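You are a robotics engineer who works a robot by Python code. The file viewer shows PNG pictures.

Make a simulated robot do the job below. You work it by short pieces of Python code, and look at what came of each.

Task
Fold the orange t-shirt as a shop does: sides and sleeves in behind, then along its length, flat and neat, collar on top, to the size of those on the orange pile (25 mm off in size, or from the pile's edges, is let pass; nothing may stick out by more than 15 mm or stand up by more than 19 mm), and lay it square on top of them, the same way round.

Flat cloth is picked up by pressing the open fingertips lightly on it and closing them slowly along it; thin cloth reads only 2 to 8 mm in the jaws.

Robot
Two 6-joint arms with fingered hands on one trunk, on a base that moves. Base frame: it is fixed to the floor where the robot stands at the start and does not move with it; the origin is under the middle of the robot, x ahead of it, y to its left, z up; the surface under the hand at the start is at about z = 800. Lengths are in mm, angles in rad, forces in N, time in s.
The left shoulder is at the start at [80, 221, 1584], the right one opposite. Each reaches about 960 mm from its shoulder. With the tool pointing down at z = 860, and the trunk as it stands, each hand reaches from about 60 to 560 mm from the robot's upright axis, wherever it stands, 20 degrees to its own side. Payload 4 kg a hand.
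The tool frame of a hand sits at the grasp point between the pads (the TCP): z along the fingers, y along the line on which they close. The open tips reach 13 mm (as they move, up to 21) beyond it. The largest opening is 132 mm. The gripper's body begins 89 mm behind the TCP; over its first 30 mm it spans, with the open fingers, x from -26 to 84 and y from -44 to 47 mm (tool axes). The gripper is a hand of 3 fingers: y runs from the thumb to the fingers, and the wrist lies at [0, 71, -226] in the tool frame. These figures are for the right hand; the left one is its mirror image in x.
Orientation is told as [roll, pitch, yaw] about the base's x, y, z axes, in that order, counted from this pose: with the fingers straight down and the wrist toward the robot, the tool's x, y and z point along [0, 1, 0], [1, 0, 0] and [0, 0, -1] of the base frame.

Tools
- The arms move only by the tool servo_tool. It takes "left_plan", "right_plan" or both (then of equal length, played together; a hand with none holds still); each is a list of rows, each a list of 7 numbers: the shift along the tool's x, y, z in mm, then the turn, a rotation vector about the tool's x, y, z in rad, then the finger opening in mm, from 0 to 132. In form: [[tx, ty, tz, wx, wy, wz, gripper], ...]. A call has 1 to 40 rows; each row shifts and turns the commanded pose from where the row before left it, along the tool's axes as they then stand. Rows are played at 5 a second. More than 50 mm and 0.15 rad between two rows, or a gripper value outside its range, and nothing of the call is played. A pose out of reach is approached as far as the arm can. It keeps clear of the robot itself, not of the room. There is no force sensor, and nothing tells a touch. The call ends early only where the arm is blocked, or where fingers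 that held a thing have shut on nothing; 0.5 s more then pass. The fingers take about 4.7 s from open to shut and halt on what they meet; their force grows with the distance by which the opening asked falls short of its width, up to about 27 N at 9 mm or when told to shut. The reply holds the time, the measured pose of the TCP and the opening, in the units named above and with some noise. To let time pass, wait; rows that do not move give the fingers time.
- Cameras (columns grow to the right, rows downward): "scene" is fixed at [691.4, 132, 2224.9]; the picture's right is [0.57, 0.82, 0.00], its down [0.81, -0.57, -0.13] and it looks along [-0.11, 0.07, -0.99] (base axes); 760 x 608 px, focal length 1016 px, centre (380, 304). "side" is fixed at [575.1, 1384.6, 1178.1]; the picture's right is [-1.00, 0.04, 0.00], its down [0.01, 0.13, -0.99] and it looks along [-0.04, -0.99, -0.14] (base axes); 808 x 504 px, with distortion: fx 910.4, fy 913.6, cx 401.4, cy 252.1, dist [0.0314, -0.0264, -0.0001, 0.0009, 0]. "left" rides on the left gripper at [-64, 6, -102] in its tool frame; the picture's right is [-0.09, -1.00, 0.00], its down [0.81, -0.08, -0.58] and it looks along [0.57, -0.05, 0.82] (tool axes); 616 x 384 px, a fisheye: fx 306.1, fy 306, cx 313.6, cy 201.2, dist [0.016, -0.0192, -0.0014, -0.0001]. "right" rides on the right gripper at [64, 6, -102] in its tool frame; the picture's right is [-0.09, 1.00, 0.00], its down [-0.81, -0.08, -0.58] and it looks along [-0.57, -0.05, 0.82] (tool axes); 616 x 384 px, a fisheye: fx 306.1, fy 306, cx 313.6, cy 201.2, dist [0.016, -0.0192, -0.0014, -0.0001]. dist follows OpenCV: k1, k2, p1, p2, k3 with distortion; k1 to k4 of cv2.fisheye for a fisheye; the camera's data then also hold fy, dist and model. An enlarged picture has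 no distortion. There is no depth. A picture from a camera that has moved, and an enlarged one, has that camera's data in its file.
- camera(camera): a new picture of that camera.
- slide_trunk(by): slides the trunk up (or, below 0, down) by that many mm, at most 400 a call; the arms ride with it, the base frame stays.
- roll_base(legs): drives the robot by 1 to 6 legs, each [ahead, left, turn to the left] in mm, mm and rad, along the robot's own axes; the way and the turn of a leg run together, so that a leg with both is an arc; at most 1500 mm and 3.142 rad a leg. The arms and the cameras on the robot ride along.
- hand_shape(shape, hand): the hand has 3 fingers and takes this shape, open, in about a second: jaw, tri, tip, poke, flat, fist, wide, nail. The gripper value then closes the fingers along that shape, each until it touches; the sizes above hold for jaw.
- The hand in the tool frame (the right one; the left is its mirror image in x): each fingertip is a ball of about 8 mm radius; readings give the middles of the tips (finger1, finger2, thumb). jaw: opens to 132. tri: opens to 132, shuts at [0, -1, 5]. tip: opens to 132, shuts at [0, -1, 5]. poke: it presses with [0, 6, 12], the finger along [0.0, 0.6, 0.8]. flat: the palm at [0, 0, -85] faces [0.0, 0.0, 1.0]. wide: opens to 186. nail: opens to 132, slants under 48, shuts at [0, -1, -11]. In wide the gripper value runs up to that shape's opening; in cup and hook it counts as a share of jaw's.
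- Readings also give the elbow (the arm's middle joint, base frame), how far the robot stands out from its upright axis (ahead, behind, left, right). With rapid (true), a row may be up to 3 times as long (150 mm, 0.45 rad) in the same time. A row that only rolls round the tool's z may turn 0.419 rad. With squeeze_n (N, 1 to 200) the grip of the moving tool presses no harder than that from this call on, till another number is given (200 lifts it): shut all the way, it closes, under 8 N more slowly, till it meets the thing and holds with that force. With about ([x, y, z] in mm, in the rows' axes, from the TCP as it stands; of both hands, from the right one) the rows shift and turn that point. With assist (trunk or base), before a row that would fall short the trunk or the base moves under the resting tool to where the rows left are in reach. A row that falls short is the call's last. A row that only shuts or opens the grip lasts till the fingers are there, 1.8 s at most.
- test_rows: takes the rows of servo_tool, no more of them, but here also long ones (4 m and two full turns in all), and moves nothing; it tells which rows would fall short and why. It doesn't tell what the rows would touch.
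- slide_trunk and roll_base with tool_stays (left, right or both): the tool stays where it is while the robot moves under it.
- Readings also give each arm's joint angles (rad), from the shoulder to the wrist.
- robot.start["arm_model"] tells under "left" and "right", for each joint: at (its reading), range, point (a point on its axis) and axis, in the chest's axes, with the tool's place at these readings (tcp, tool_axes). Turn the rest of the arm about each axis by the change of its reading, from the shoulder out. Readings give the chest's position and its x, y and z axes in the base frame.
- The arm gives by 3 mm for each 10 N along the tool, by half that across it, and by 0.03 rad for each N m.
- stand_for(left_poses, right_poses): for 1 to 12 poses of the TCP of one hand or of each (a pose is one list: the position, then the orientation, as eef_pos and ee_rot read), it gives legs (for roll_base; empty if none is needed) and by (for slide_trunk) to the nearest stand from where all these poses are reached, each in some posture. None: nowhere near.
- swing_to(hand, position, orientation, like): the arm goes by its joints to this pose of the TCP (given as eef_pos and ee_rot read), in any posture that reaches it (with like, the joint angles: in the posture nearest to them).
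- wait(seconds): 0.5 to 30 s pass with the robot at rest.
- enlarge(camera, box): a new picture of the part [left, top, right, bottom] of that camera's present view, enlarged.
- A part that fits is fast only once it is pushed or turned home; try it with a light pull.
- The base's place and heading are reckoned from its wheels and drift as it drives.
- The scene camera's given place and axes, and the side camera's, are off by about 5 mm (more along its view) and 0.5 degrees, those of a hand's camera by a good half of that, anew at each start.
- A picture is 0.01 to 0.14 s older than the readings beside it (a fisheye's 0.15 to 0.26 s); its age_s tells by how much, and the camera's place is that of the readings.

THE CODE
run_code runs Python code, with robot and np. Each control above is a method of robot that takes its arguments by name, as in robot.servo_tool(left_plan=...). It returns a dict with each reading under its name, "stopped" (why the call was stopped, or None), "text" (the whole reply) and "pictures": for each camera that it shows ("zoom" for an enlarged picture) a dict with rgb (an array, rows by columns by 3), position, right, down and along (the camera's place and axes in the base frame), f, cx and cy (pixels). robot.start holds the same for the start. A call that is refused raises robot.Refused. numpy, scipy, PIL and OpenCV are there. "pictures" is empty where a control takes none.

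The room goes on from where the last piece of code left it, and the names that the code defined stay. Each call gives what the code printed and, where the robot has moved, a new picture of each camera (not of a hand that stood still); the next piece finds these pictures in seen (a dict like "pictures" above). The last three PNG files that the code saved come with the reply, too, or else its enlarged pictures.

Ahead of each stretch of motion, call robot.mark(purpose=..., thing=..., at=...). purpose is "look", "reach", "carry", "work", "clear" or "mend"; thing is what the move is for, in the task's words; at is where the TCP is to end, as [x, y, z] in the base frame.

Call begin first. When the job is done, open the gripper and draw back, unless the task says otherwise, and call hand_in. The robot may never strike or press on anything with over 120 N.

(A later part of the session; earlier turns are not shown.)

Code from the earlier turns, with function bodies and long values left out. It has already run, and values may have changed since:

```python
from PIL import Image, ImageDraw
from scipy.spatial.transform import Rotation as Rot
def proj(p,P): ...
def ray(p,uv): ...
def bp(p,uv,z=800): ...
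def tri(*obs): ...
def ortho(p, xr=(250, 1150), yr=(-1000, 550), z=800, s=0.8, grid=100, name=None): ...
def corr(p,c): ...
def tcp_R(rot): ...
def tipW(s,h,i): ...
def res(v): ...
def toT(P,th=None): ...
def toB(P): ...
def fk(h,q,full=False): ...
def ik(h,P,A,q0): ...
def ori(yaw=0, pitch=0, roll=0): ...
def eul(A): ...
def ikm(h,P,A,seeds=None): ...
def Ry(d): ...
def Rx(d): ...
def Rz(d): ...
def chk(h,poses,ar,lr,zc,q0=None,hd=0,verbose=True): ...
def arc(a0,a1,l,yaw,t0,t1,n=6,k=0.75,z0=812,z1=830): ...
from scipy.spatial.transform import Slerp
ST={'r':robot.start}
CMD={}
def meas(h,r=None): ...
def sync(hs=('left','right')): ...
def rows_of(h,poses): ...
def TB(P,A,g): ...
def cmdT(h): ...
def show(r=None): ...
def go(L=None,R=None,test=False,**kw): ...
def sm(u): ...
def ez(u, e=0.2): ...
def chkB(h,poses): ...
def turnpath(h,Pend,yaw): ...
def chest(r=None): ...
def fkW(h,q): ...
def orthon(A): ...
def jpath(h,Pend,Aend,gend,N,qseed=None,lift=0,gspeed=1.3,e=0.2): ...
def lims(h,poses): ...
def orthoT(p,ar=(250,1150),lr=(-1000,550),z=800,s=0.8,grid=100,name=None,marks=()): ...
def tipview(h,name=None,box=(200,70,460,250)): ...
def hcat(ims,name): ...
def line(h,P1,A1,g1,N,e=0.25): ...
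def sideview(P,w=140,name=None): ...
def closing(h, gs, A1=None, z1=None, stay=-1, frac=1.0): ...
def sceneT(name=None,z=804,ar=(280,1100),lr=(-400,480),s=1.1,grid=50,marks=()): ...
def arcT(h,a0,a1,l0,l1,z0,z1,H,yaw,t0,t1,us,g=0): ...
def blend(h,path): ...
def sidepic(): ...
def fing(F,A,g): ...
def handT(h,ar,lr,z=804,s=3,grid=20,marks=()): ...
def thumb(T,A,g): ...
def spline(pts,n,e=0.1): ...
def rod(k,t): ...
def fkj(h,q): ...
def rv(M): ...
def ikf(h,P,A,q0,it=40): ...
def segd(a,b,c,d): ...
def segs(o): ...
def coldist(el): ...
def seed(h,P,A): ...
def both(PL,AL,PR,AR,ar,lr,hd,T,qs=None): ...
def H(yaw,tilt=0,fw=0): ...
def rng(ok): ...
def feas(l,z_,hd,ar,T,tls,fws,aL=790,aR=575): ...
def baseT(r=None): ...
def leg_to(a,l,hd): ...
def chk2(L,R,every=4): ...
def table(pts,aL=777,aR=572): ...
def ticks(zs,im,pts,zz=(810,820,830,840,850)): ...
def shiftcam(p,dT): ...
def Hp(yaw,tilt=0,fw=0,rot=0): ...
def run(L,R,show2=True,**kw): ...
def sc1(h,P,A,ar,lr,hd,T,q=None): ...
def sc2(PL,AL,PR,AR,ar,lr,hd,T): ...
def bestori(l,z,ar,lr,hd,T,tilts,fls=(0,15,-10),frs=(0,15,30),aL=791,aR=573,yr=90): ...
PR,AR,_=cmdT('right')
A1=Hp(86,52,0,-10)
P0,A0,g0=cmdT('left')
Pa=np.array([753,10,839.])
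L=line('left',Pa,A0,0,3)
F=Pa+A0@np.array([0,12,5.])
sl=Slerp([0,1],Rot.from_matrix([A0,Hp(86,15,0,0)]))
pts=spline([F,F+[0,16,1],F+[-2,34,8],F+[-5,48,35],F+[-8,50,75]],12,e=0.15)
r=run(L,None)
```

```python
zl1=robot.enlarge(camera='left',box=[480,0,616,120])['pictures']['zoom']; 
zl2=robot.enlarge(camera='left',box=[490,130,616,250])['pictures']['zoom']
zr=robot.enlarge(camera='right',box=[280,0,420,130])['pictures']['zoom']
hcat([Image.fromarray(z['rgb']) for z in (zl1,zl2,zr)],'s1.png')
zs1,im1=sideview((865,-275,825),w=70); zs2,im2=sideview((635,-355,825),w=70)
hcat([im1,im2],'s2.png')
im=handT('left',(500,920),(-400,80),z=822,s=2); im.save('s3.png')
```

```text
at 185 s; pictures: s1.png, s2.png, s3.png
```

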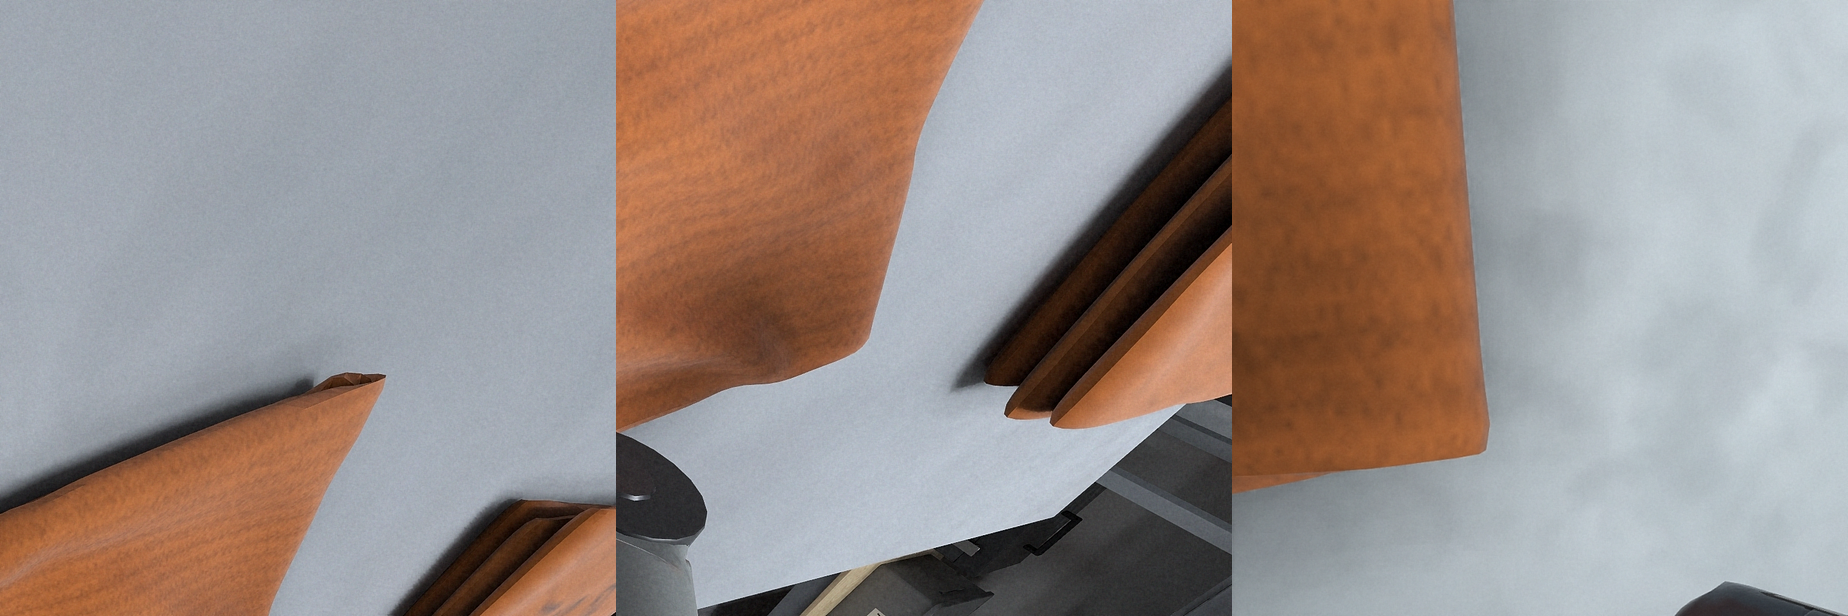

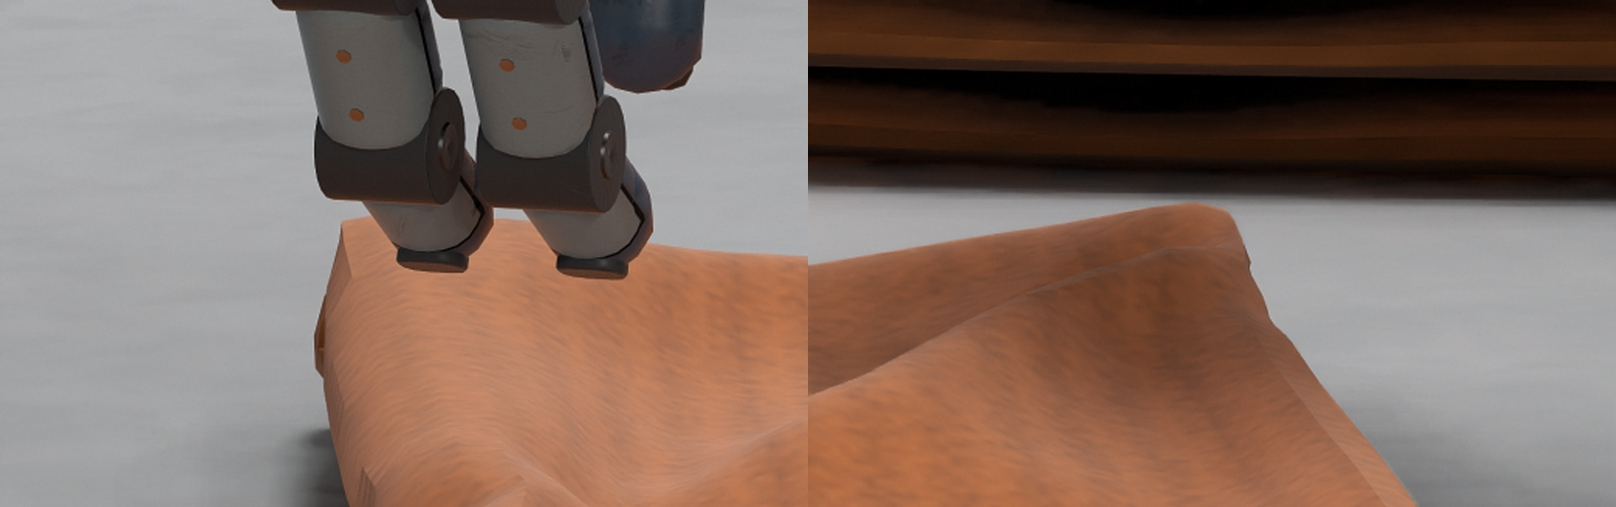

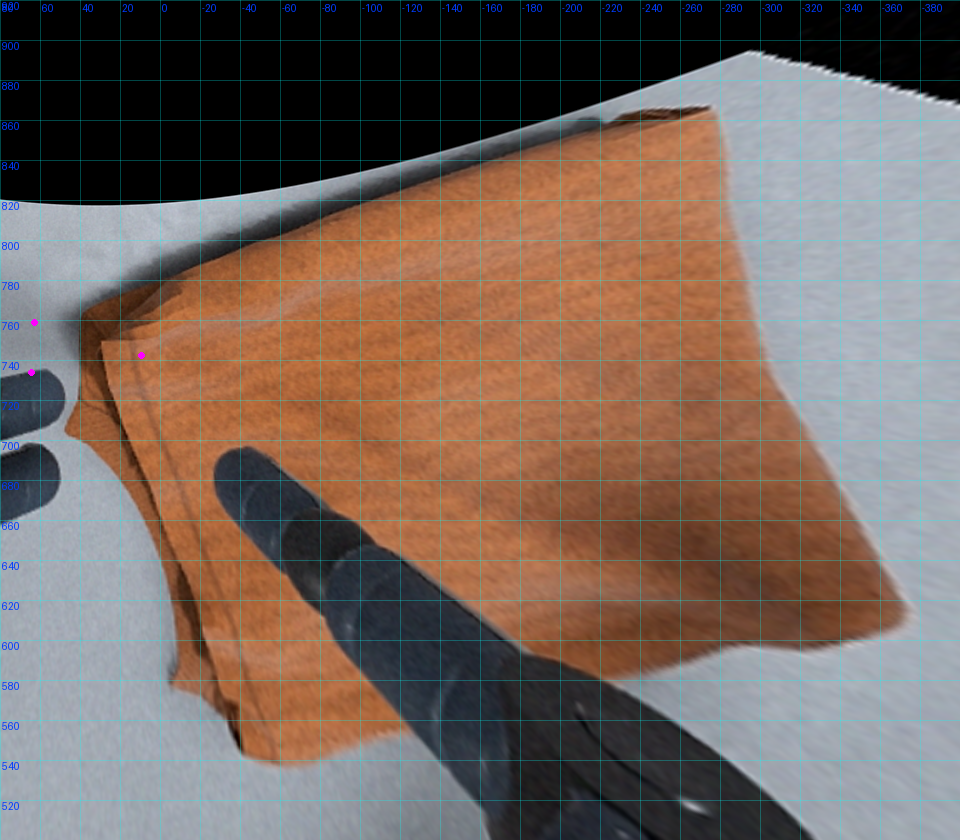

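```python
for o in ([(zl1,(385,376)),(zs1,(343,222))],[(zl2,(249,345)),(zr,(255,450))],[(zl2,(249,345)),(zr,(255,450)),(zs2,(420,212))],[(zr,(255,450)),(zs2,(420,212))],[(zl1,(345,373)),(zs1,(316,340))]):
    X,e=tri(*o); print(toT(X).round(1),np.round(e,1))
for z_ in (820,830,840):
    print(z_,toT(bp(zl1,(385,376),z_)).round(),toT(bp(zr,(255,450),z_)).round(),toT(bp(zr,(222,0),z_)).round(), toT(bp(zr,(0,490),z_)).round())
print(toT(zr['position']),toT(zl1['position']))
# pile corners seen in these views
for z_ in (805,830,855): print(z_,toT(bp(zl2,(370,380),z_)).round(),toT(bp(zl2,(436,425),z_)).round(),toT(bp(zl1,(520,500),z_)).round())
```

```text
[ 863.6 -244.9  837.4] [2.7 2.7]
[ 628.4 -347.1  834.6] [4.5 4.5]
[ 629.3 -346.6  834.8] [5.1 3.9 1.5]
[ 631.8 -348.9  833.6] [0.7 0.7]
[ 869.3 -248.6  816.1] [3.3 3.3]
820 [ 867. -279.  820.] [ 629. -351.  820.] [ 711. -325.  820.] [ 610. -290.  820.]
830 [ 864. -261.  830.] [ 632. -349.  830.] [ 711. -325.  830.] [ 613. -291.  830.]
840 [ 861. -243.  840.] [ 634. -348.  840.] [ 710. -324.  840.] [ 616. -292.  840.]
[ 690.497  -314.1786 1092.5   ] [ 809.091    66.4169 1012.4   ]
805 [ 537. -580.  805.] [ 461. -738.  805.] [ 809. -585.  805.]
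830 [ 569. -502.  830.] [ 503. -641.  830.] [ 809. -507.  830.]
855 [ 602. -424.  855.] [ 545. -544.  855.] [ 809. -428.  855.]
at 185 s; pictures: none, as the robot has not moved
```

```python
ROT=19.; u_=Rz(ROT)@np.array([0,1.,0]); v_=Rz(ROT)@np.array([1.,0,0])
CN=np.array([631,-349,0.]); CF=np.array([866,-262,0.])
PN=CN+24*v_+10*u_+[0,0,822]; PF=CF-24*v_+10*u_+[0,0,822]
for hd in (-45.3,):
   for lr in (-80,-120,-160):
    for T in (1430,1460,1490,1529):
        s=[]
        for t,fl,fr in ((-35,0,0),(-40,0,0),(-40,8,8),(-45,8,8)):
            s.append('%.1f(%.1f/%.1f/%.0f)'%sc2(PF,Hp(90,t,fl,19),PN,Hp(90,t,fr,19),202,lr,hd,T))
        print(hd,lr,T,s)
print(sc1('right',PN,Hp(90,-40,0,19),202,-120,-45.3,1440)[1].round(2),sc1('left',PF,Hp(90,-40,0,19),202,-120,-45.3,1440)[1].round(2))
```

```text
-45.3 -80 1430 ['1.0(4.5/4.6/175)', '1.1(4.1/3.0/178)', '1.2(3.5/5.4/181)', '1.4(3.1/3.8/184)']
-45.3 -80 1460 ['1.1(4.2/2.0/177)', '-9.0(0.7/-9.0/0)', '1.3(3.3/3.4/183)', '-9.0(-9.0/-9.0/0)']
-45.3 -80 1490 ['-9.0(0.4/-9.0/0)', '-9.0(-9.0/-9.0/0)', '-9.0(-9.0/-9.0/0)', '-9.0(-9.0/-9.0/0)']
-45.3 -80 1529 ['-9.0(-9.0/-9.0/0)', '-9.0(-9.0/-9.0/0)', '-9.0(-9.0/-9.0/0)', '-9.0(-9.0/-9.0/0)']
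-45.3 -120 1430 ['0.7(5.1/5.1/168)', '0.9(4.8/3.8/172)', '1.0(4.2/6.1/175)', '1.1(3.8/4.8/177)']
-45.3 -120 1460 ['0.8(5.1/3.0/170)', '-0.4(4.4/-0.4/175)', '1.1(4.0/4.3/177)', '1.2(3.6/2.2/180)']
-45.3 -120 1490 ['-9.0(4.2/-9.0/0)', '-9.0(1.2/-9.0/0)', '0.7(3.6/0.7/180)', '-9.0(-9.0/-9.0/0)']
-45.3 -120 1529 ['-9.0(-9.0/-9.0/0)', '-9.0(-9.0/-9.0/0)', '-9.0(-9.0/-9.0/0)', '-9.0(-9.0/-9.0/0)']
-45.3 -160 1430 ['0.4(5.5/5.4/159)', '0.5(5.4/4.3/163)', '0.7(4.8/6.4/168)', '0.8(4.5/5.3/171)']
-45.3 -160 1460 ['0.5(5.7/3.4/161)', '0.6(5.4/1.4/166)', '0.8(4.7/4.8/171)', '1.0(4.3/3.1/174)']
-45.3 -160 1490 ['-9.0(5.8/-9.0/0)', '-9.0(4.2/-9.0/0)', '0.9(4.6/2.0/174)', '-9.0(3.6/-9.0/0)']
-45.3 -160 1529 ['-9.0(2.9/-9.0/0)', '-9.0(-9.0/-9.0/0)', '-9.0(2.2/-9.0/0)', '-9.0(-9.0/-9.0/0)']
[-0.64  0.71  0.    0.55  0.   -1.26 -2.05] [ 0.17  0.56  0.    0.81  0.   -1.38  2.52]
at 185 s; pictures: none, as the robot has not moved
```

```python
a0,l0,h0=baseT(); LR=-85.; T0=ST['r']['chest position'][2]; T1=1430.
off=np.array([0,l0-LR,T0-T1])
AG=Hp(90,-40,0,ROT)
HL=PF-12*u_; HL[2]=882; HR=PN-12*u_; HR[2]=882
qL=sc1('left',HL,AG,202,LR,-45.3,T1)[1]; qR=sc1('right',HR,AG,202,LR,-45.3,T1)[1]
N=30
pl=TB(HL+off,AG,48); pr=TB(HR+off,AG,48)
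L=jpath('left',pl[0],pl[1],48,N,qseed=qL,lift=10); R=jpath('right',pr[0],pr[1],48,N,qseed=qR,lift=0)
chk2(L,R,every=3); go(L,R,test=True)
```

```text
left goal q [ 0.12  0.63  0.    0.91 -0.   -1.54  2.58] err 0.0
right goal q [-0.57  0.67  0.    0.84  0.   -1.51 -2.12] err 0.0
2 sc 0.3 dd 408 cd 161 [748.  37. 910.] [ 0.74 -0.1   0.    1.66  0.93 -1.59  1.57] [ 638. -323.  990.] [-0.36  0.66  0.    0.89  0.55 -1.97  0.9 ]
5 sc 0.8 dd 392 cd 187 [758.  34. 904.] [ 0.68 -0.03  0.    1.6   0.84 -1.59  1.67] [ 669. -314.  988.] [-0.38  0.66  0.    0.89  0.5  -1.93  0.6 ]
8 sc 1.4 dd 365 cd 222 [774.  26. 901.] [ 0.6   0.07  0.    1.51  0.72 -1.59  1.81] [ 702. -295.  991.] [-0.4   0.66  0.    0.88  0.43 -1.87  0.21]
11 sc 2.0 dd 334 cd 256 [789.  15. 904.] [ 0.52  0.16  0.    1.42  0.6  -1.59  1.94] [ 724. -267.  997.] [-0.43  0.66  0.    0.88  0.36 -1.81 -0.17]
14 sc 2.6 dd 302 cd 288 [804.  -1. 912.] [ 0.44  0.25  0.    1.33  0.48 -1.59  2.07] [ 732. -236. 1002.] [-0.46  0.66  0.    0.87  0.29 -1.75 -0.56]
17 sc 3.2 dd 269 cd 319 [818. -22. 924.] [ 0.36  0.34  0.    1.23  0.36 -1.58  2.2 ] [ 726. -207. 1003.] [-0.49  0.66  0.    0.87  0.22 -1.69 -0.95]
20 sc 3.6 dd 241 cd 347 [830. -47. 940.] [ 0.27  0.44  0.    1.13  0.24 -1.57  2.32] [ 707. -185.  999.] [-0.51  0.66  0.    0.86  0.14 -1.63 -1.34]
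23 sc 2.7 dd 218 cd 354 [839. -77. 959.] [ 0.19  0.53  0.    1.02  0.12 -1.56  2.45] [ 681. -176.  991.] [-0.54  0.66  0.    0.86  0.07 -1.57 -1.73]
26 sc 1.5 dd 188 cd 351 [ 843. -102.  975.] [ 0.13  0.6   0.    0.94  0.03 -1.54  2.55] [ 661. -179.  984.] [-0.56  0.66  0.    0.85  0.02 -1.53 -2.03]
29 sc 1.0 dd 176 cd 350 [ 844. -110.  981.] [ 0.11  0.62  0.    0.91  0.   -1.54  2.58] [ 654. -182.  981.] [-0.57  0.66  0.    0.85  0.   -1.51 -2.12]
worst 0.21 [(np.float64(12.6), np.float64(0.052), 'zmin', np.float64(901.0)), (np.float64(13.5), np.float64(0.142), 'zmin', np.float64(981.0))]
every row is in reach
left fingertips at the last pose, as now bent (base frame): [[819.0, -229.0, 994.0], [796.0, -233.0, 995.0], [815.0, -275.0, 959.0]]
right fingertips at the last pose, as now bent (base frame): [[595.0, -263.0, 1002.0], [618.0, -259.0, 1002.0], [616.0, -321.0, 952.0]]
at 185 s; pictures: scene, side
```

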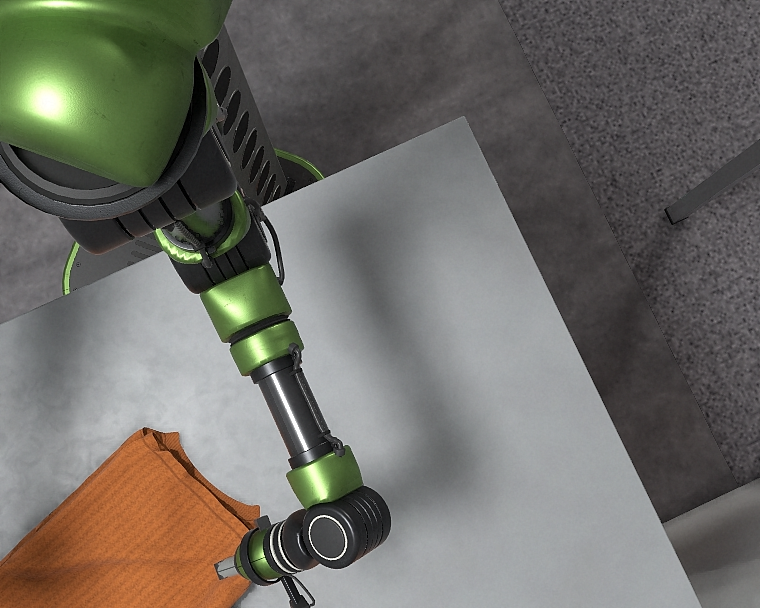

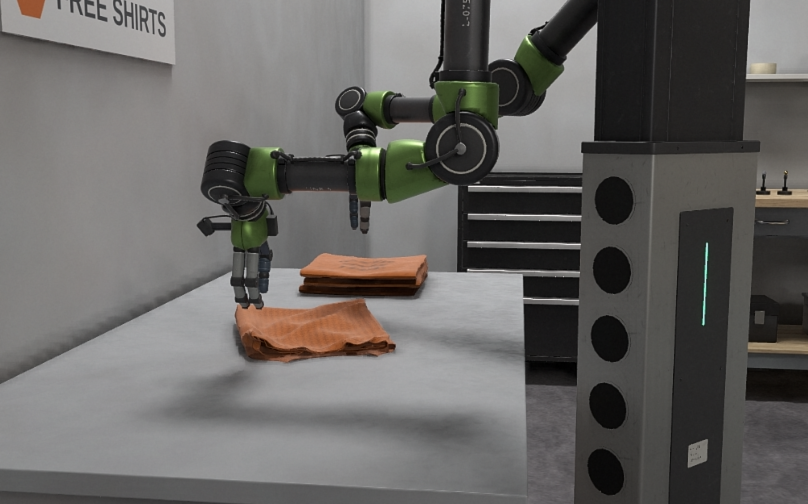

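```python
robot.mark(purpose='reach',thing='fold-end corners of the orange t-shirt',at=[float(x) for x in toB(HL)])
r=go(L,R)
if not r['stopped']:
    r=robot.roll_base(legs=[leg_to(202,LR,-45.3)]); ST['r']=r; print(r['stopped'],baseT())
    r=robot.slide_trunk(by=float(T1-r['chest position'][2])); ST['r']=r; sync(); show()
    iL=handT('left',(740,940),(-360,-160),z=825,s=3); iR=handT('right',(560,760),(-440,-240),z=825,s=3); hcat([iL,iR],'s1.png')
    zs,im4=sideview((750,-300,850),w=230,name='s2.png')
```

```text
t 191.7 stopped None base [212.3, 39.6, -0.967] chest [213.7, 34.5, 1529.1]
left T [ 844.1 -109.9  980.5] cmd [ 844.  -110.5  981.1] rpy [ -0.1 -40.  108.9] dA 0.004 g 47.4 tips [[-12.3, 31.9, 7.0], [11.9, 30.7, 5.3], [0.5, -33.3, 4.6]] q [0.115, 0.602, 0.0, 0.963, -0.002, -1.56, 2.576]
right T [ 654.  -181.4  980.9] cmd [ 654.3 -181.9  981.1] rpy [ -0.3 -40.1 109.2] dA 0.004 g 47.0 tips [[12.0, 31.7, 5.8], [-11.6, 31.9, 7.1], [-0.2, -32.8, 3.6]] q [-0.574, 0.639, 0.0, 0.897, 0.003, -1.531, -2.121]
None (np.float64(203.19895230271686), np.float64(-92.0928107024549), np.float64(-45.075835671098275))
t 195.8 stopped None base [184.0, -126.2, -0.963] chest [181.8, -130.2, 1430.0]
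left T [ 841.8 -277.9  882. ] cmd [ 841.8 -277.9  882. ] rpy [ -0.1 -40.  108.9] dA 0.000 g 47.4 tips [[-12.3, 31.9, 7.0], [11.9, 30.7, 5.3], [0.5, -33.3, 4.6]] q [0.115, 0.602, 0.0, 0.963, -0.002, -1.56, 2.576]
right T [ 651.  -349.4  882.7] cmd [ 651.  -349.4  882.7] rpy [  0.1 -40.1 108.9] dA 0.000 g 47.0 tips [[12.0, 31.7, 5.8], [-11.6, 31.9, 7.1], [-0.2, -32.8, 3.6]] q [-0.576, 0.639, 0.0, 0.899, 0.0, -1.538, -2.117]
at 196 s; pictures: scene, right, left, side, s1.png, s2.png
```

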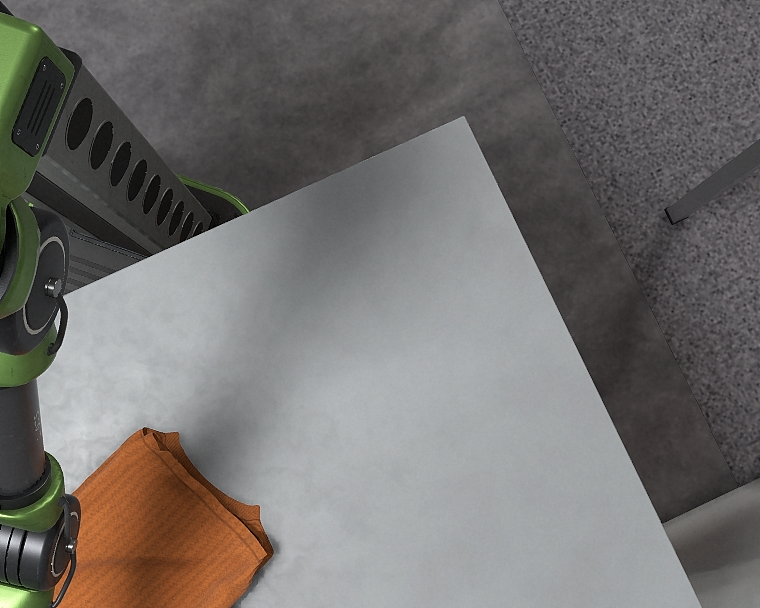

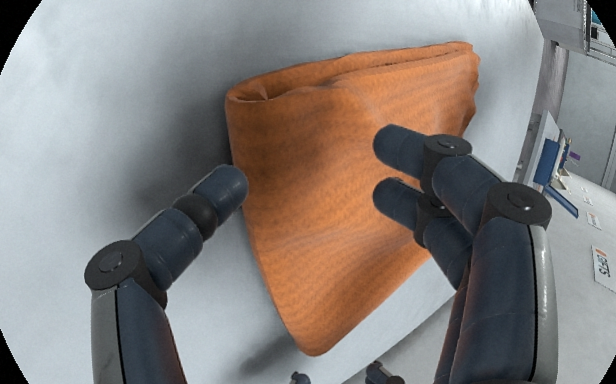

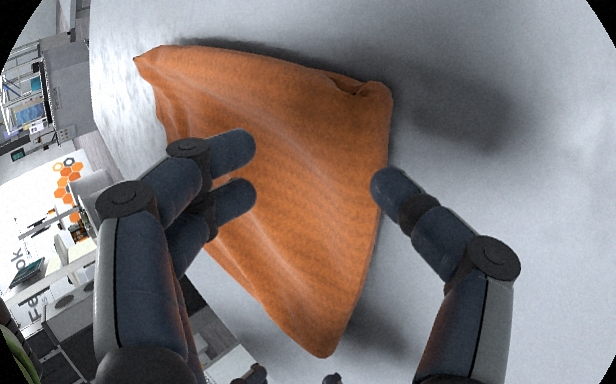

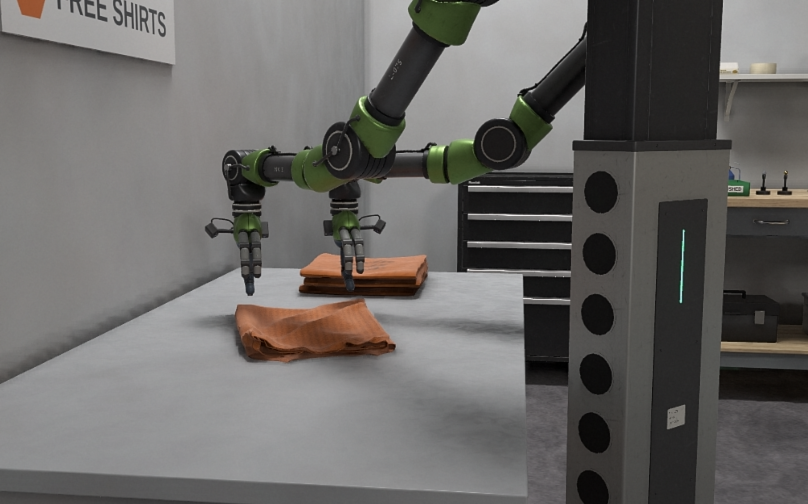

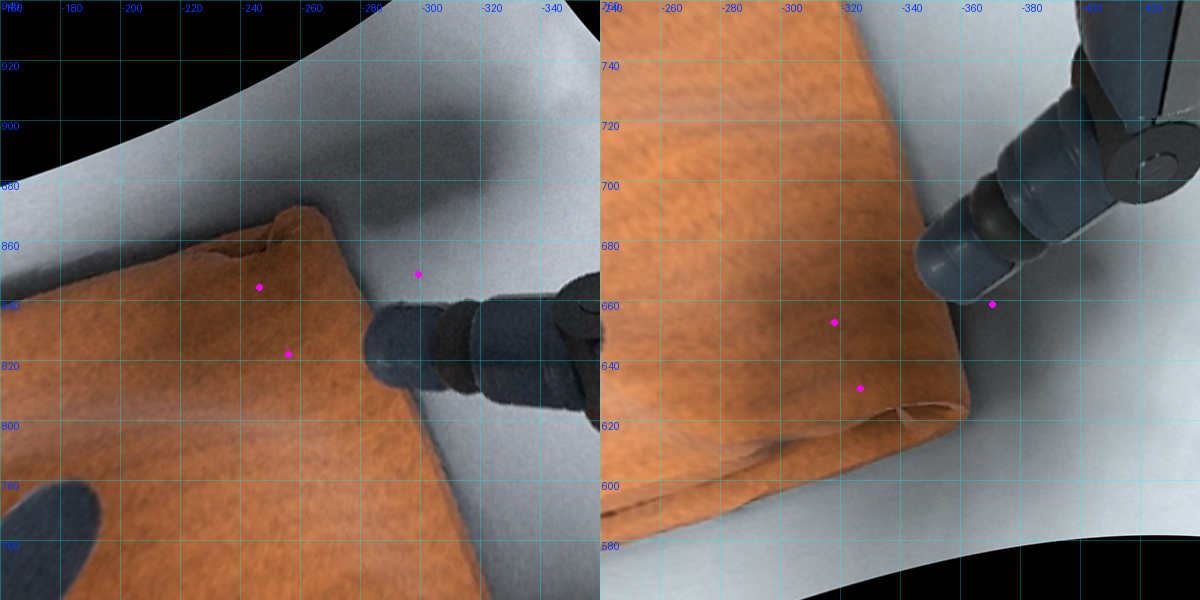

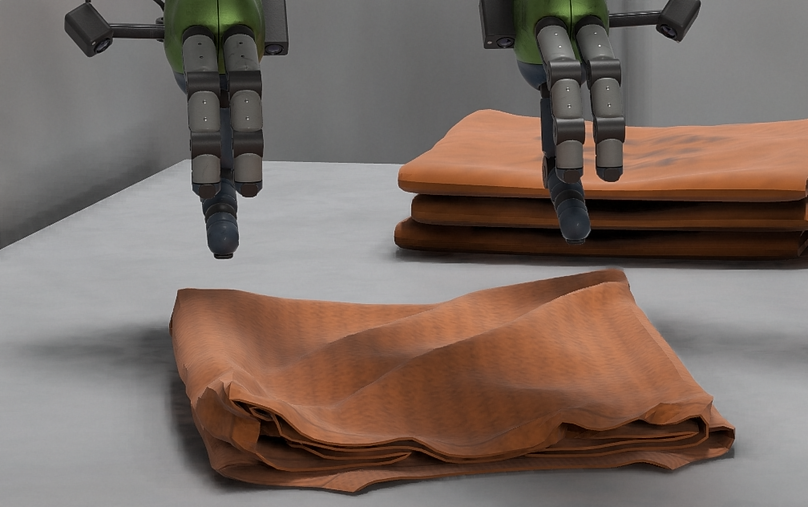

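```python
zA=robot.enlarge(camera='left',box=[300,40,420,160])['pictures']['zoom']   # far corner, left cam
zB=robot.enlarge(camera='right',box=[250,270,364,384])['pictures']['zoom']  # far corner, right cam
zC=robot.enlarge(camera='right',box=[210,45,330,165])['pictures']['zoom']   # near corner, right cam
zD=robot.enlarge(camera='left',box=[260,270,374,384])['pictures']['zoom']  # near corner, left cam
def br(z): return Image.fromarray(np.clip(255*(z['rgb']/255.)**0.75,0,255).astype(np.uint8))
hcat([br(zA),br(zB)],'s1.png'); hcat([br(zC),br(zD)],'s2.png')
print(toT(zA['position']),toT(zC['position']))
```

```text
[ 922.5934 -314.1766  964.8   ] [ 610.066  -427.7434  964.2   ]
at 196 s; pictures: s1.png, s2.png
```

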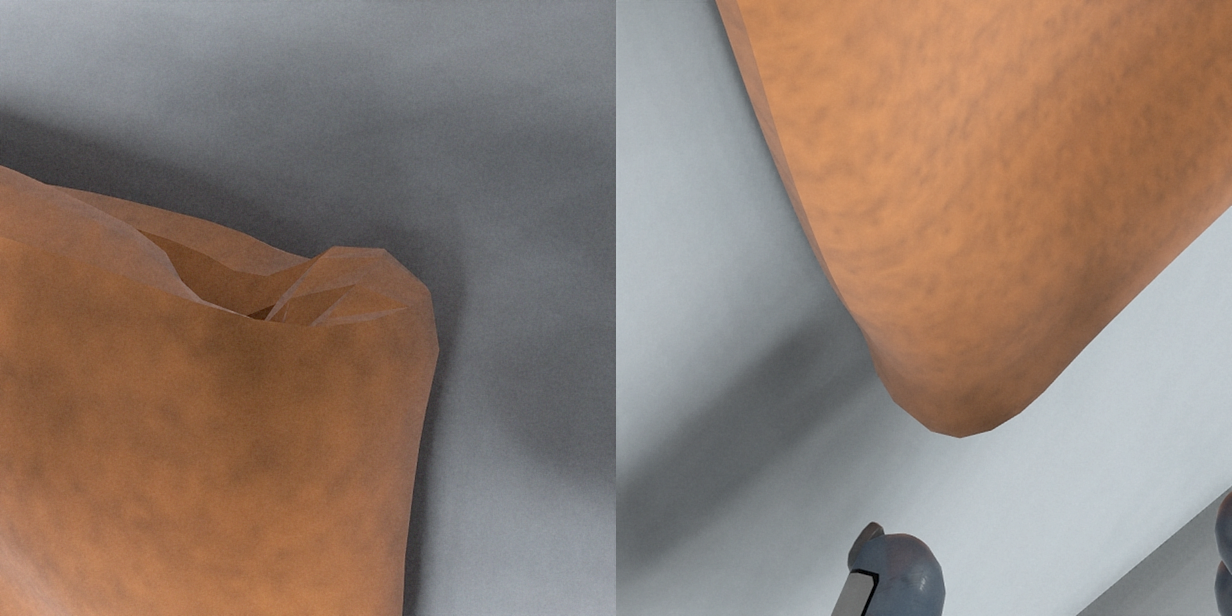

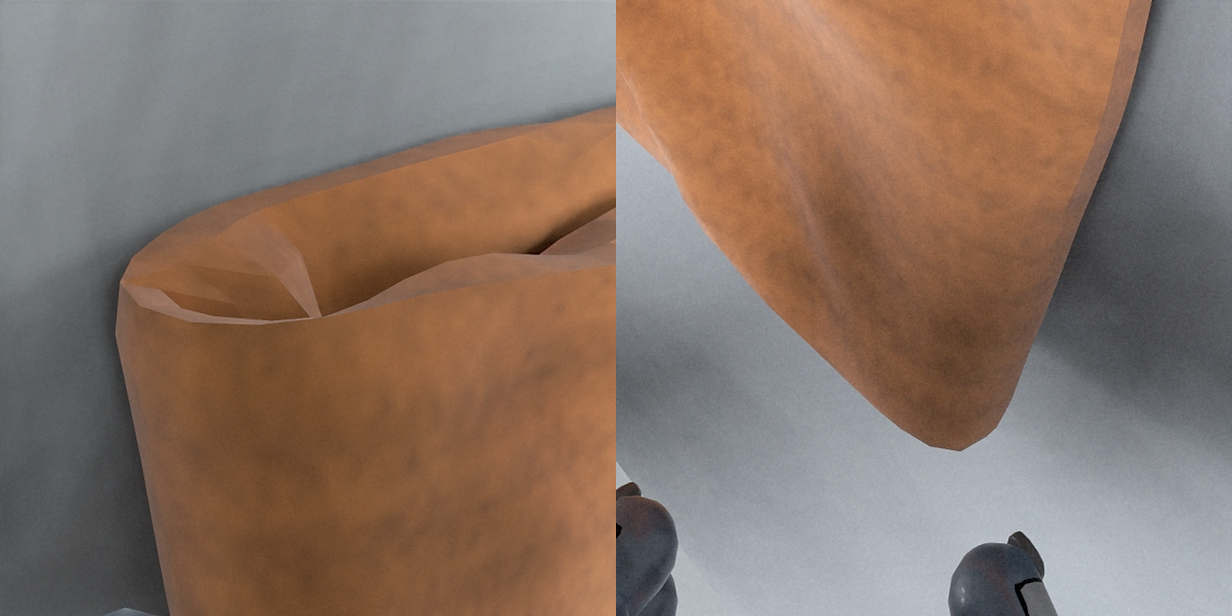

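```python
def uv_(X): 
    X=toT(X); return np.array([X@v_,X@u_,X[2]]).round(1)
print('thumbs',[uv_(tipW(ST['r'],h,2)) for h in('left','right')])
for nm,z,pts in (('A',zA,[(430,290),(438,350),(420,440),(404,600)]),('C',zC,[(122,285),(117,335),(135,430),(170,610)]),('B',zB,[(718-616,0),(780-616,175),(830-616,280),(875-616,350),(890-616,398)]),('D',zD,[(1150-616,0),(1112-616,140),(1070-616,240),(1035-616,340),(1005-616,410)])):
    for p in pts: print(nm,p,[uv_(bp(z,p,z_)) for z_ in (808,815,822)])
for o in ([(zA,(300,325)),(zB,(962-616,437))],[(zA,(405,307)),(zB,(930-616,432))],[(zC,(230,323)),(zD,(960-616,450))],[(zC,(318,318)),(zD,(930-616,447))],[(zC,(125,287)),(zD,(995-616,428))]):
    X,e=tri(*o); print(uv_(X),np.round(e,1))
for p in [(200,210),(400,150),(600,112)]: print('near side',uv_(bp(zC,p,806)))
for p in [(50,185),(200,220),(300,255),(335,247),(385,250)]: print('far side',uv_(bp(zA,p,808)))
```

```text
thumbs [array([ 704.9, -559.4,  857.1]), array([ 501.9, -565. ,  858.8])]
A (430, 290) [array([ 733.1, -526.8,  808. ]), array([ 734.7, -530. ,  815. ]), array([ 736.4, -533.1,  822. ])]
A (438, 350) [array([ 726.6, -529.7,  808. ]), array([ 728.5, -532.7,  815. ]), array([ 730.5, -535.7,  822. ])]
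A (420, 440) [array([ 715.3, -530.2,  808. ]), array([ 717.7, -533.2,  815. ]), array([ 720.2, -536.2,  822. ])]
A (404, 600) [array([ 693.8, -533.6,  808. ]), array([ 697.2, -536.5,  815. ]), array([ 700.6, -539.3,  822. ])]
C (122, 285) [array([ 475.6, -538.7,  808. ]), array([ 473.9, -541.5,  815. ]), array([ 472.2, -544.4,  822. ])]
C (117, 335) [array([ 480.9, -540.9,  808. ]), array([ 478.9, -543.7,  815. ]), array([ 477. , -546.4,  822. ])]
C (135, 430) [array([ 492.3, -541.8,  808. ]), array([ 489.9, -544.6,  815. ]), array([ 487.4, -547.3,  822. ])]
C (170, 610) [array([ 516.7, -543.7,  808. ]), array([ 513.2, -546.4,  815. ]), array([ 509.6, -549. ,  822. ])]
B (102, 0) [array([ 606.2, -546.1,  808. ]), array([ 598.6, -548.6,  815. ]), array([ 591.1, -551.2,  822. ])]
B (164, 175) [array([ 657.3, -543.8,  808. ]), array([ 647.4, -546.5,  815. ]), array([ 637.6, -549.1,  822. ])]
B (214, 280) [array([ 698.1, -539.4,  808. ]), array([ 686.4, -542.3,  815. ]), array([ 674.8, -545.1,  822. ])]
B (259, 350) [array([ 733.6, -533.2,  808. ]), array([ 720.4, -536.3,  815. ]), array([ 707.1, -539.5,  822. ])]
B (274, 398) [array([ 756.2, -532.4,  808. ]), array([ 741.9, -535.5,  815. ]), array([ 727.6, -538.7,  822. ])]
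D (534, 0) [array([ 601.5, -540.6,  808. ]), array([ 609. , -543.2,  815. ]), array([ 616.5, -545.7,  822. ])]
D (496, 140) [array([ 563.8, -541. ,  808. ]), array([ 573. , -543.5,  815. ]), array([ 582.2, -546. ,  822. ])]
D (454, 240) [array([ 529.1, -538.3,  808. ]), array([ 539.8, -541. ,  815. ]), array([ 550.6, -543.6,  822. ])]
D (419, 340) [array([ 489.8, -536.7,  808. ]), array([ 502.3, -539.4,  815. ]), array([ 514.9, -542.1,  822. ])]
D (389, 410) [array([ 456.3, -534.1,  808. ]), array([ 470.4, -536.9,  815. ]), array([ 484.4, -539.8,  822. ])]
[ 733.6 -529.   837.5] [2.3 2.3]
[ 736.  -534.6  829.9] [0.3 0.3]
[ 476.6 -536.7  831.2] [0.7 0.7]
[ 477.2 -530.4  836. ] [0.8 0.8]
[ 473.2 -540.6  820.1] [2.6 2.6]
near side [ 470.2 -525.7  806. ]
near side [ 469.1 -495.5  806. ]
near side [ 470.6 -459.7  806. ]
far side [ 733.6 -465.2  808. ]
far side [ 734.1 -491.9  808. ]
far side [ 733.1 -508.1  808. ]
far side [ 735.1 -512.8  808. ]
far side [ 736.2 -519.7  808. ]
at 196 s; pictures: none, as the robot has not moved
```

```python
p=robot.camera(camera='left')['pictures']['left']; P,A=meas('left')
def tool_pt(uv,x):
    d=A.T@ray(p,uv); c=A.T@(p['position']-P); return c+d*(x-c[0])/d[0]
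for nm,uv,x in (('tip47',(391,187),0),('mid47',(418,213),0),('knuck47',(494,257),-10),('knuck47 edge',(518,250),-10),('base47',(480,380),-8),('tip8',(334,182),0),('knuck8',(458,246),-10),('knuck8 edge',(484,240),-10),('fknuck47',(188,147),-22),('fknuck2',(122,193),-22)):
    X=tool_pt(uv,x); print(nm,X.round(1),'height at tilt 30/35/40:',[round(float(-X[2]*np.cos(np.radians(t))+X[1]*np.sin(np.radians(t))),1) for t in (30,35,40)])
Image.fromarray(robot.enlarge(camera='left',box=[350,130,560,340])['pictures']['zoom']['rgb']).save('s1.png')
```

```text
tip47 [  0.  -32.3   5.2] height at tilt 30/35/40: [-20.6, -22.7, -24.7]
mid47 [  0.  -39.6 -12.2] height at tilt 30/35/40: [-9.2, -12.7, -16.1]
knuck47 [-10.  -53.  -45.9] height at tilt 30/35/40: [13.3, 7.2, 1.1]
knuck47 edge [-10.  -65.3 -42.7] height at tilt 30/35/40: [4.4, -2.4, -9.2]
base47 [ -8.  -34.1 -82.5] height at tilt 30/35/40: [54.4, 48.1, 41.3]
tip8 [ 0.  -7.7  5.2] height at tilt 30/35/40: [-8.4, -8.7, -8.9]
knuck8 [-10.  -41.5 -41.4] height at tilt 30/35/40: [15.1, 10.1, 5.0]
knuck8 edge [-10.  -52.9 -38.2] height at tilt 30/35/40: [6.6, 1.0, -4.7]
fknuck47 [-22.   43.9 -15.8] height at tilt 30/35/40: [35.6, 38.1, 40.3]
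fknuck2 [-22.   53.2 -43.9] height at tilt 30/35/40: [64.6, 66.5, 67.9]
at 196 s; pictures: s1.png
```

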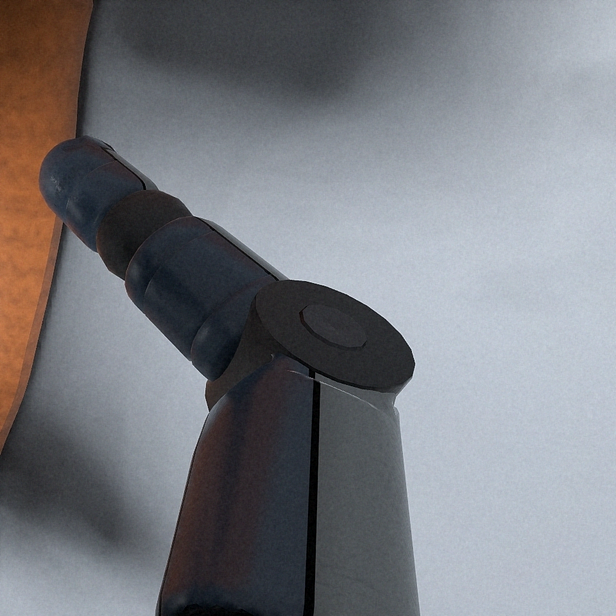

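```python
def Q(v,u,z): return v*v_+u*u_+np.array([0,0,z])
VL,VR=711.,497.; U0={'left':-536.,'right':-544.}; VV={'left':VL,'right':VR}
plans={}
for h in('left','right'):
    P0,A0,g0=cmdT(h); F0=P0+A0@np.array([0,g0/2+8,5]); u0=U0[h]; v=VV[h]
    Fa=Q(v,u0+4,862); Fb=Q(v,u0+8,835.5)
    pts=spline([F0,Fa,Fb],10,e=0.2); o=[]
    for i,F in enumerate(pts):
        gi=max(22,48-4*(i+1)); o.append(TB(fing(F,AG,gi),AG,gi))
    for k in range(1,7): o.append(TB(fing(Q(v,u0+8+4*k,835.5),AG,22),AG,22))
    plans[h]=o
    print(h,[ (round(float((toT(p[0])+AG@np.array([0,-(p[2]/2+9),4]))[2]),1)) for p in o])
robot.mark(purpose='reach',thing='fold-end corners of the orange t-shirt',at=[float(x) for x in plans['left'][-1][0]])
r=run(plans['left'],plans['right'],squeeze_n=12)
def grips(name='s1.png'):
    a=robot.enlarge(camera='left',box=[210,70,430,290])['pictures']['zoom']; b=robot.enlarge(camera='right',box=[190,70,410,290])['pictures']['zoom']
    hcat([br(a),br(b)],name); return a,b
za,zb=grips()
zs,im4=sideview((720,-200,830),w=230,name='s2.png')
im=sceneT('s3.png',z=822,ar=(480,860),lr=(-320,120),s=2)
```

```text
left [858.5, 855.8, 851.3, 846.5, 841.5, 836.1, 828.9, 820.1, 813.4, 811.2, 811.2, 811.2, 811.2, 811.2, 811.2, 811.2]
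right [859.3, 856.6, 852.1, 847.3, 842.3, 836.7, 829.4, 820.4, 813.5, 811.2, 811.2, 811.2, 811.2, 811.2, 811.2, 811.2]
7 sc 1.6 dd 191 cd 365 [ 851. -287.  836.] [ 0.1   0.74  0.    0.56  0.   -1.31  2.59] [ 651. -364.  836.] [-0.54  0.71  0.    0.62  0.   -1.34 -2.15]
15 sc 1.5 dd 187 cd 346 [ 842. -262.  827.] [ 0.13  0.63  0.    0.74  0.   -1.37  2.56] [ 642. -339.  827.] [-0.58  0.65  0.    0.71  0.   -1.36 -2.11]
worst 1.11 [(np.float64(8.9), np.float64(0.004), 'zmin', np.float64(827.0)), (np.float64(9.1), np.float64(0.003), 'zmin', np.float64(827.0))]
t 199.3 stopped None base [184.0, -126.2, -0.963] chest [182.1, -130.1, 1430.0]
left T [ 842.1 -261.6  826.8] cmd [ 842.1 -261.9  827.1] rpy [  0.  -39.9 108.9] dA 0.003 g 21.1 tips [[-12.0, 19.3, 4.5], [11.6, 19.2, 4.9], [0.0, -20.4, 4.7]] q [0.138, 0.607, 0.0, 0.791, 0.0, -1.393, 2.553]
right T [ 642.8 -339.5  826.4] cmd [ 642.4 -339.1  827.1] rpy [  0.2 -40.1 108.8] dA 0.004 g 22.2 tips [[12.2, 19.4, 4.6], [-12.7, 18.8, 4.6], [-0.2, -19.6, 3.8]] q [-0.588, 0.654, 0.0, 0.703, -0.002, -1.358, -2.103]
at 199 s; pictures: scene, right, left, side, s1.png, s2.png, s3.png
```

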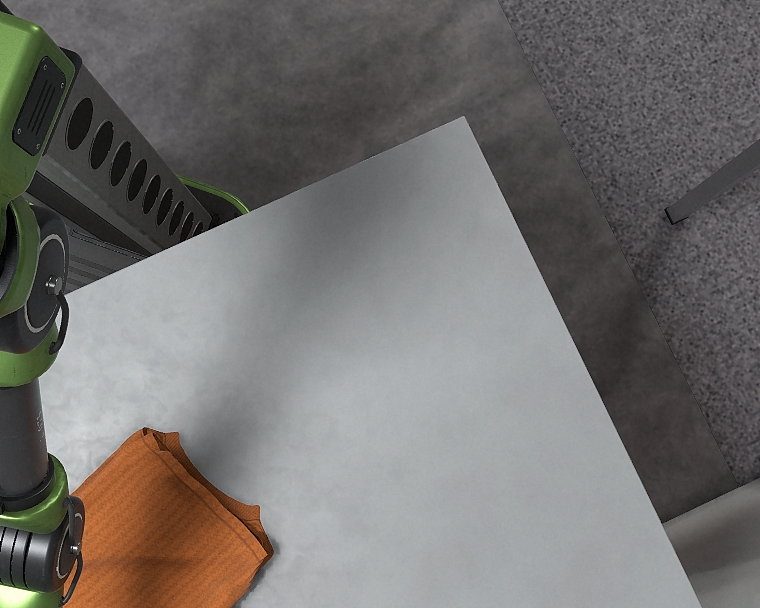

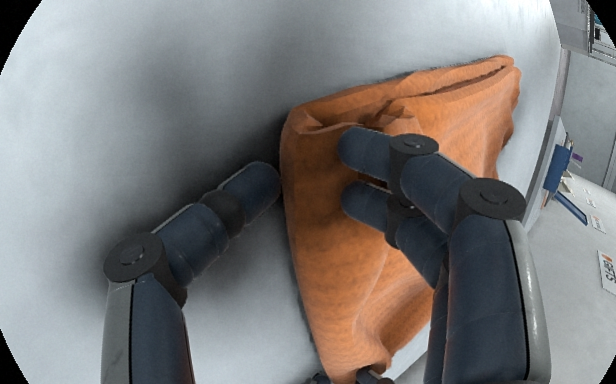

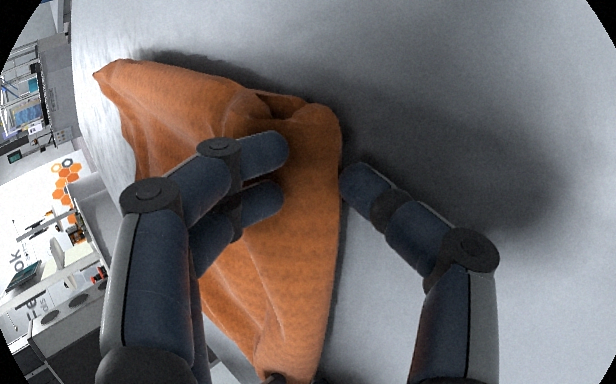

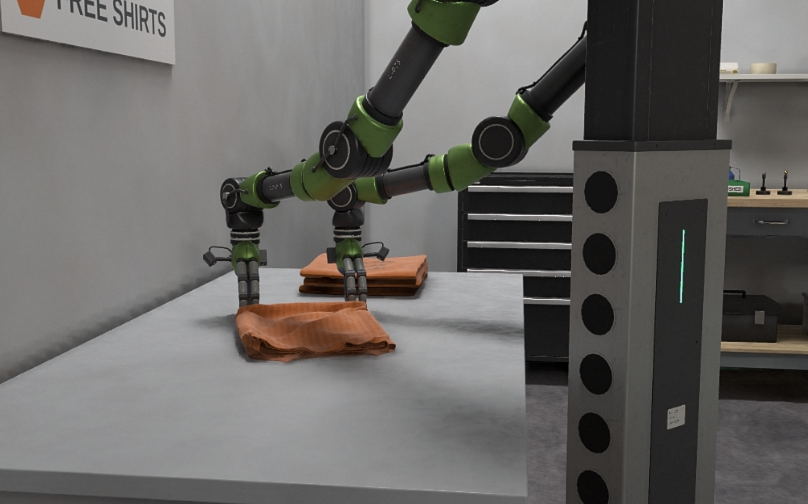

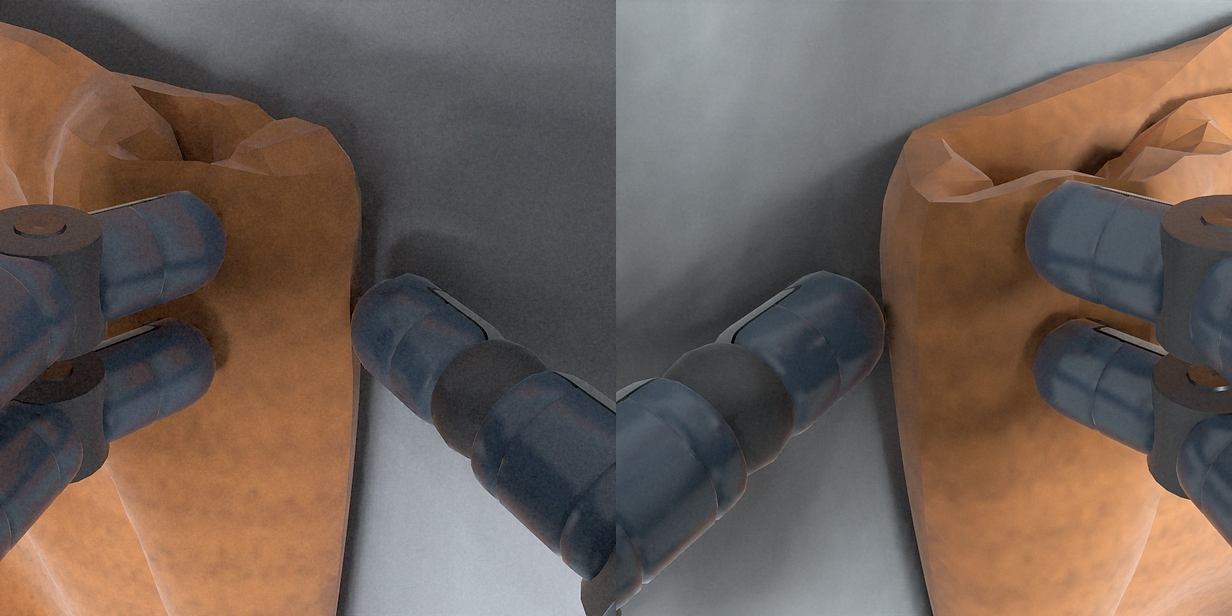

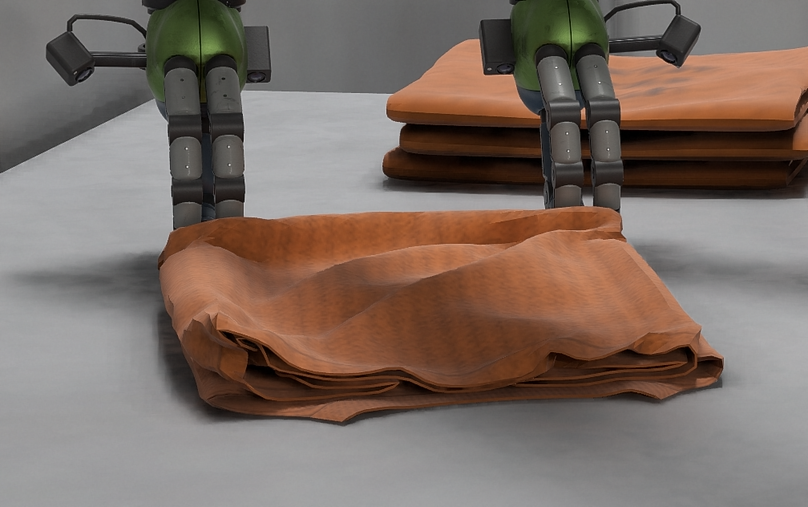

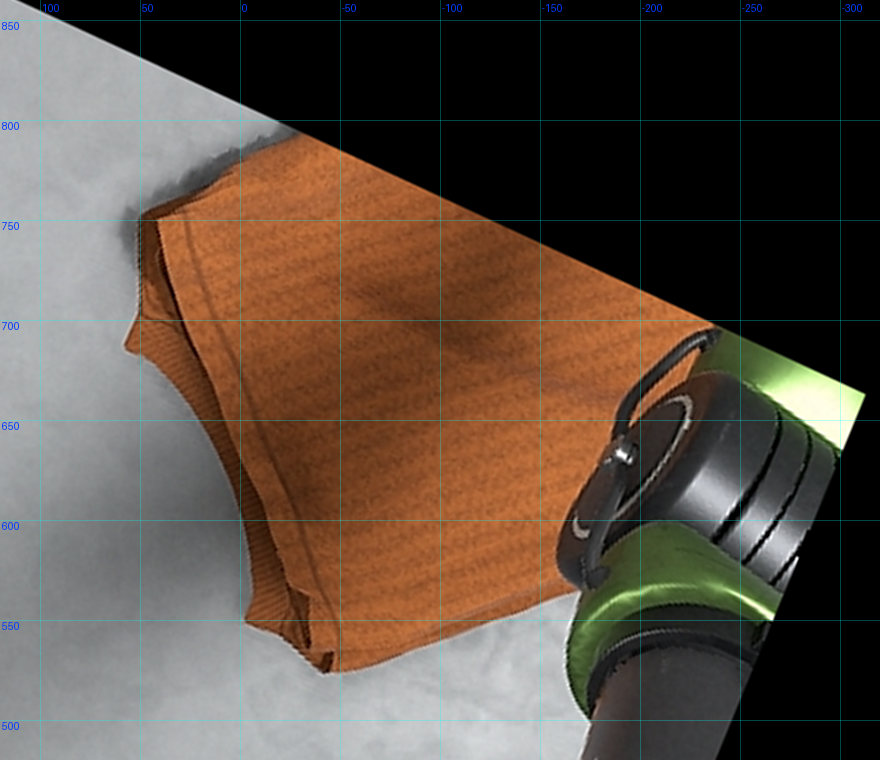

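```python
for h in('left','right'):
    u0=U0[h]; v=VV[h]; o=[]
    for k,gi in enumerate((19,16,13,10,6,0,0,0)):
        ge=max(gi,11); zf=810.3+(ge+17)*np.sin(np.radians(40))-0.8
        P=fing(Q(v,u0+33+min(k,3)*0.7,zf),AG,ge); o.append(TB(P,AG,gi))
    plans[h]=o
robot.mark(purpose='reach',thing='fold-end corners of the orange t-shirt',at=[float(x) for x in plans['left'][-1][0]])
r=run(plans['left'],plans['right'],squeeze_n=12)
za,zb=grips()
zs,im4=sideview((720,-200,830),w=230,name='s2.png')
```

```text
7 sc 1.5 dd 187 cd 342 [ 840. -255.  823.] [ 0.13  0.6   0.    0.77  0.   -1.38  2.56] [ 640. -332.  823.] [-0.59  0.64  0.    0.71  0.   -1.35 -2.1 ]
worst 1.47 [(np.float64(2.9), np.float64(0.0), 'zmin', np.float64(823.0)), (np.float64(2.9), np.float64(0.0), 'zmin', np.float64(823.0))]
t 201.5 stopped None base [184.0, -126.2, -0.963] chest [181.9, -130.2, 1430.0]
left T [ 840.  -255.   822.5] cmd [ 839.8 -254.9  822.7] rpy [ -0.1 -40.  108.9] dA 0.004 g 10.4 tips [[-11.9, 9.2, 2.9], [12.2, 10.2, 3.8], [0.1, -7.5, 1.4]] q [0.145, 0.59, 0.0, 0.808, -0.002, -1.395, 2.546]
right T [ 640.3 -332.7  822. ] cmd [ 640.  -332.2  822.7] rpy [  0.1 -40.2 108.9] dA 0.004 g 12.2 tips [[12.5, 9.3, 4.0], [-12.5, 11.8, 4.5], [0.6, -10.1, 1.2]] q [-0.599, 0.644, 0.0, 0.709, 0.0, -1.353, -2.094]
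at 202 s; pictures: scene, right, left, side, s1.png, s2.png
```

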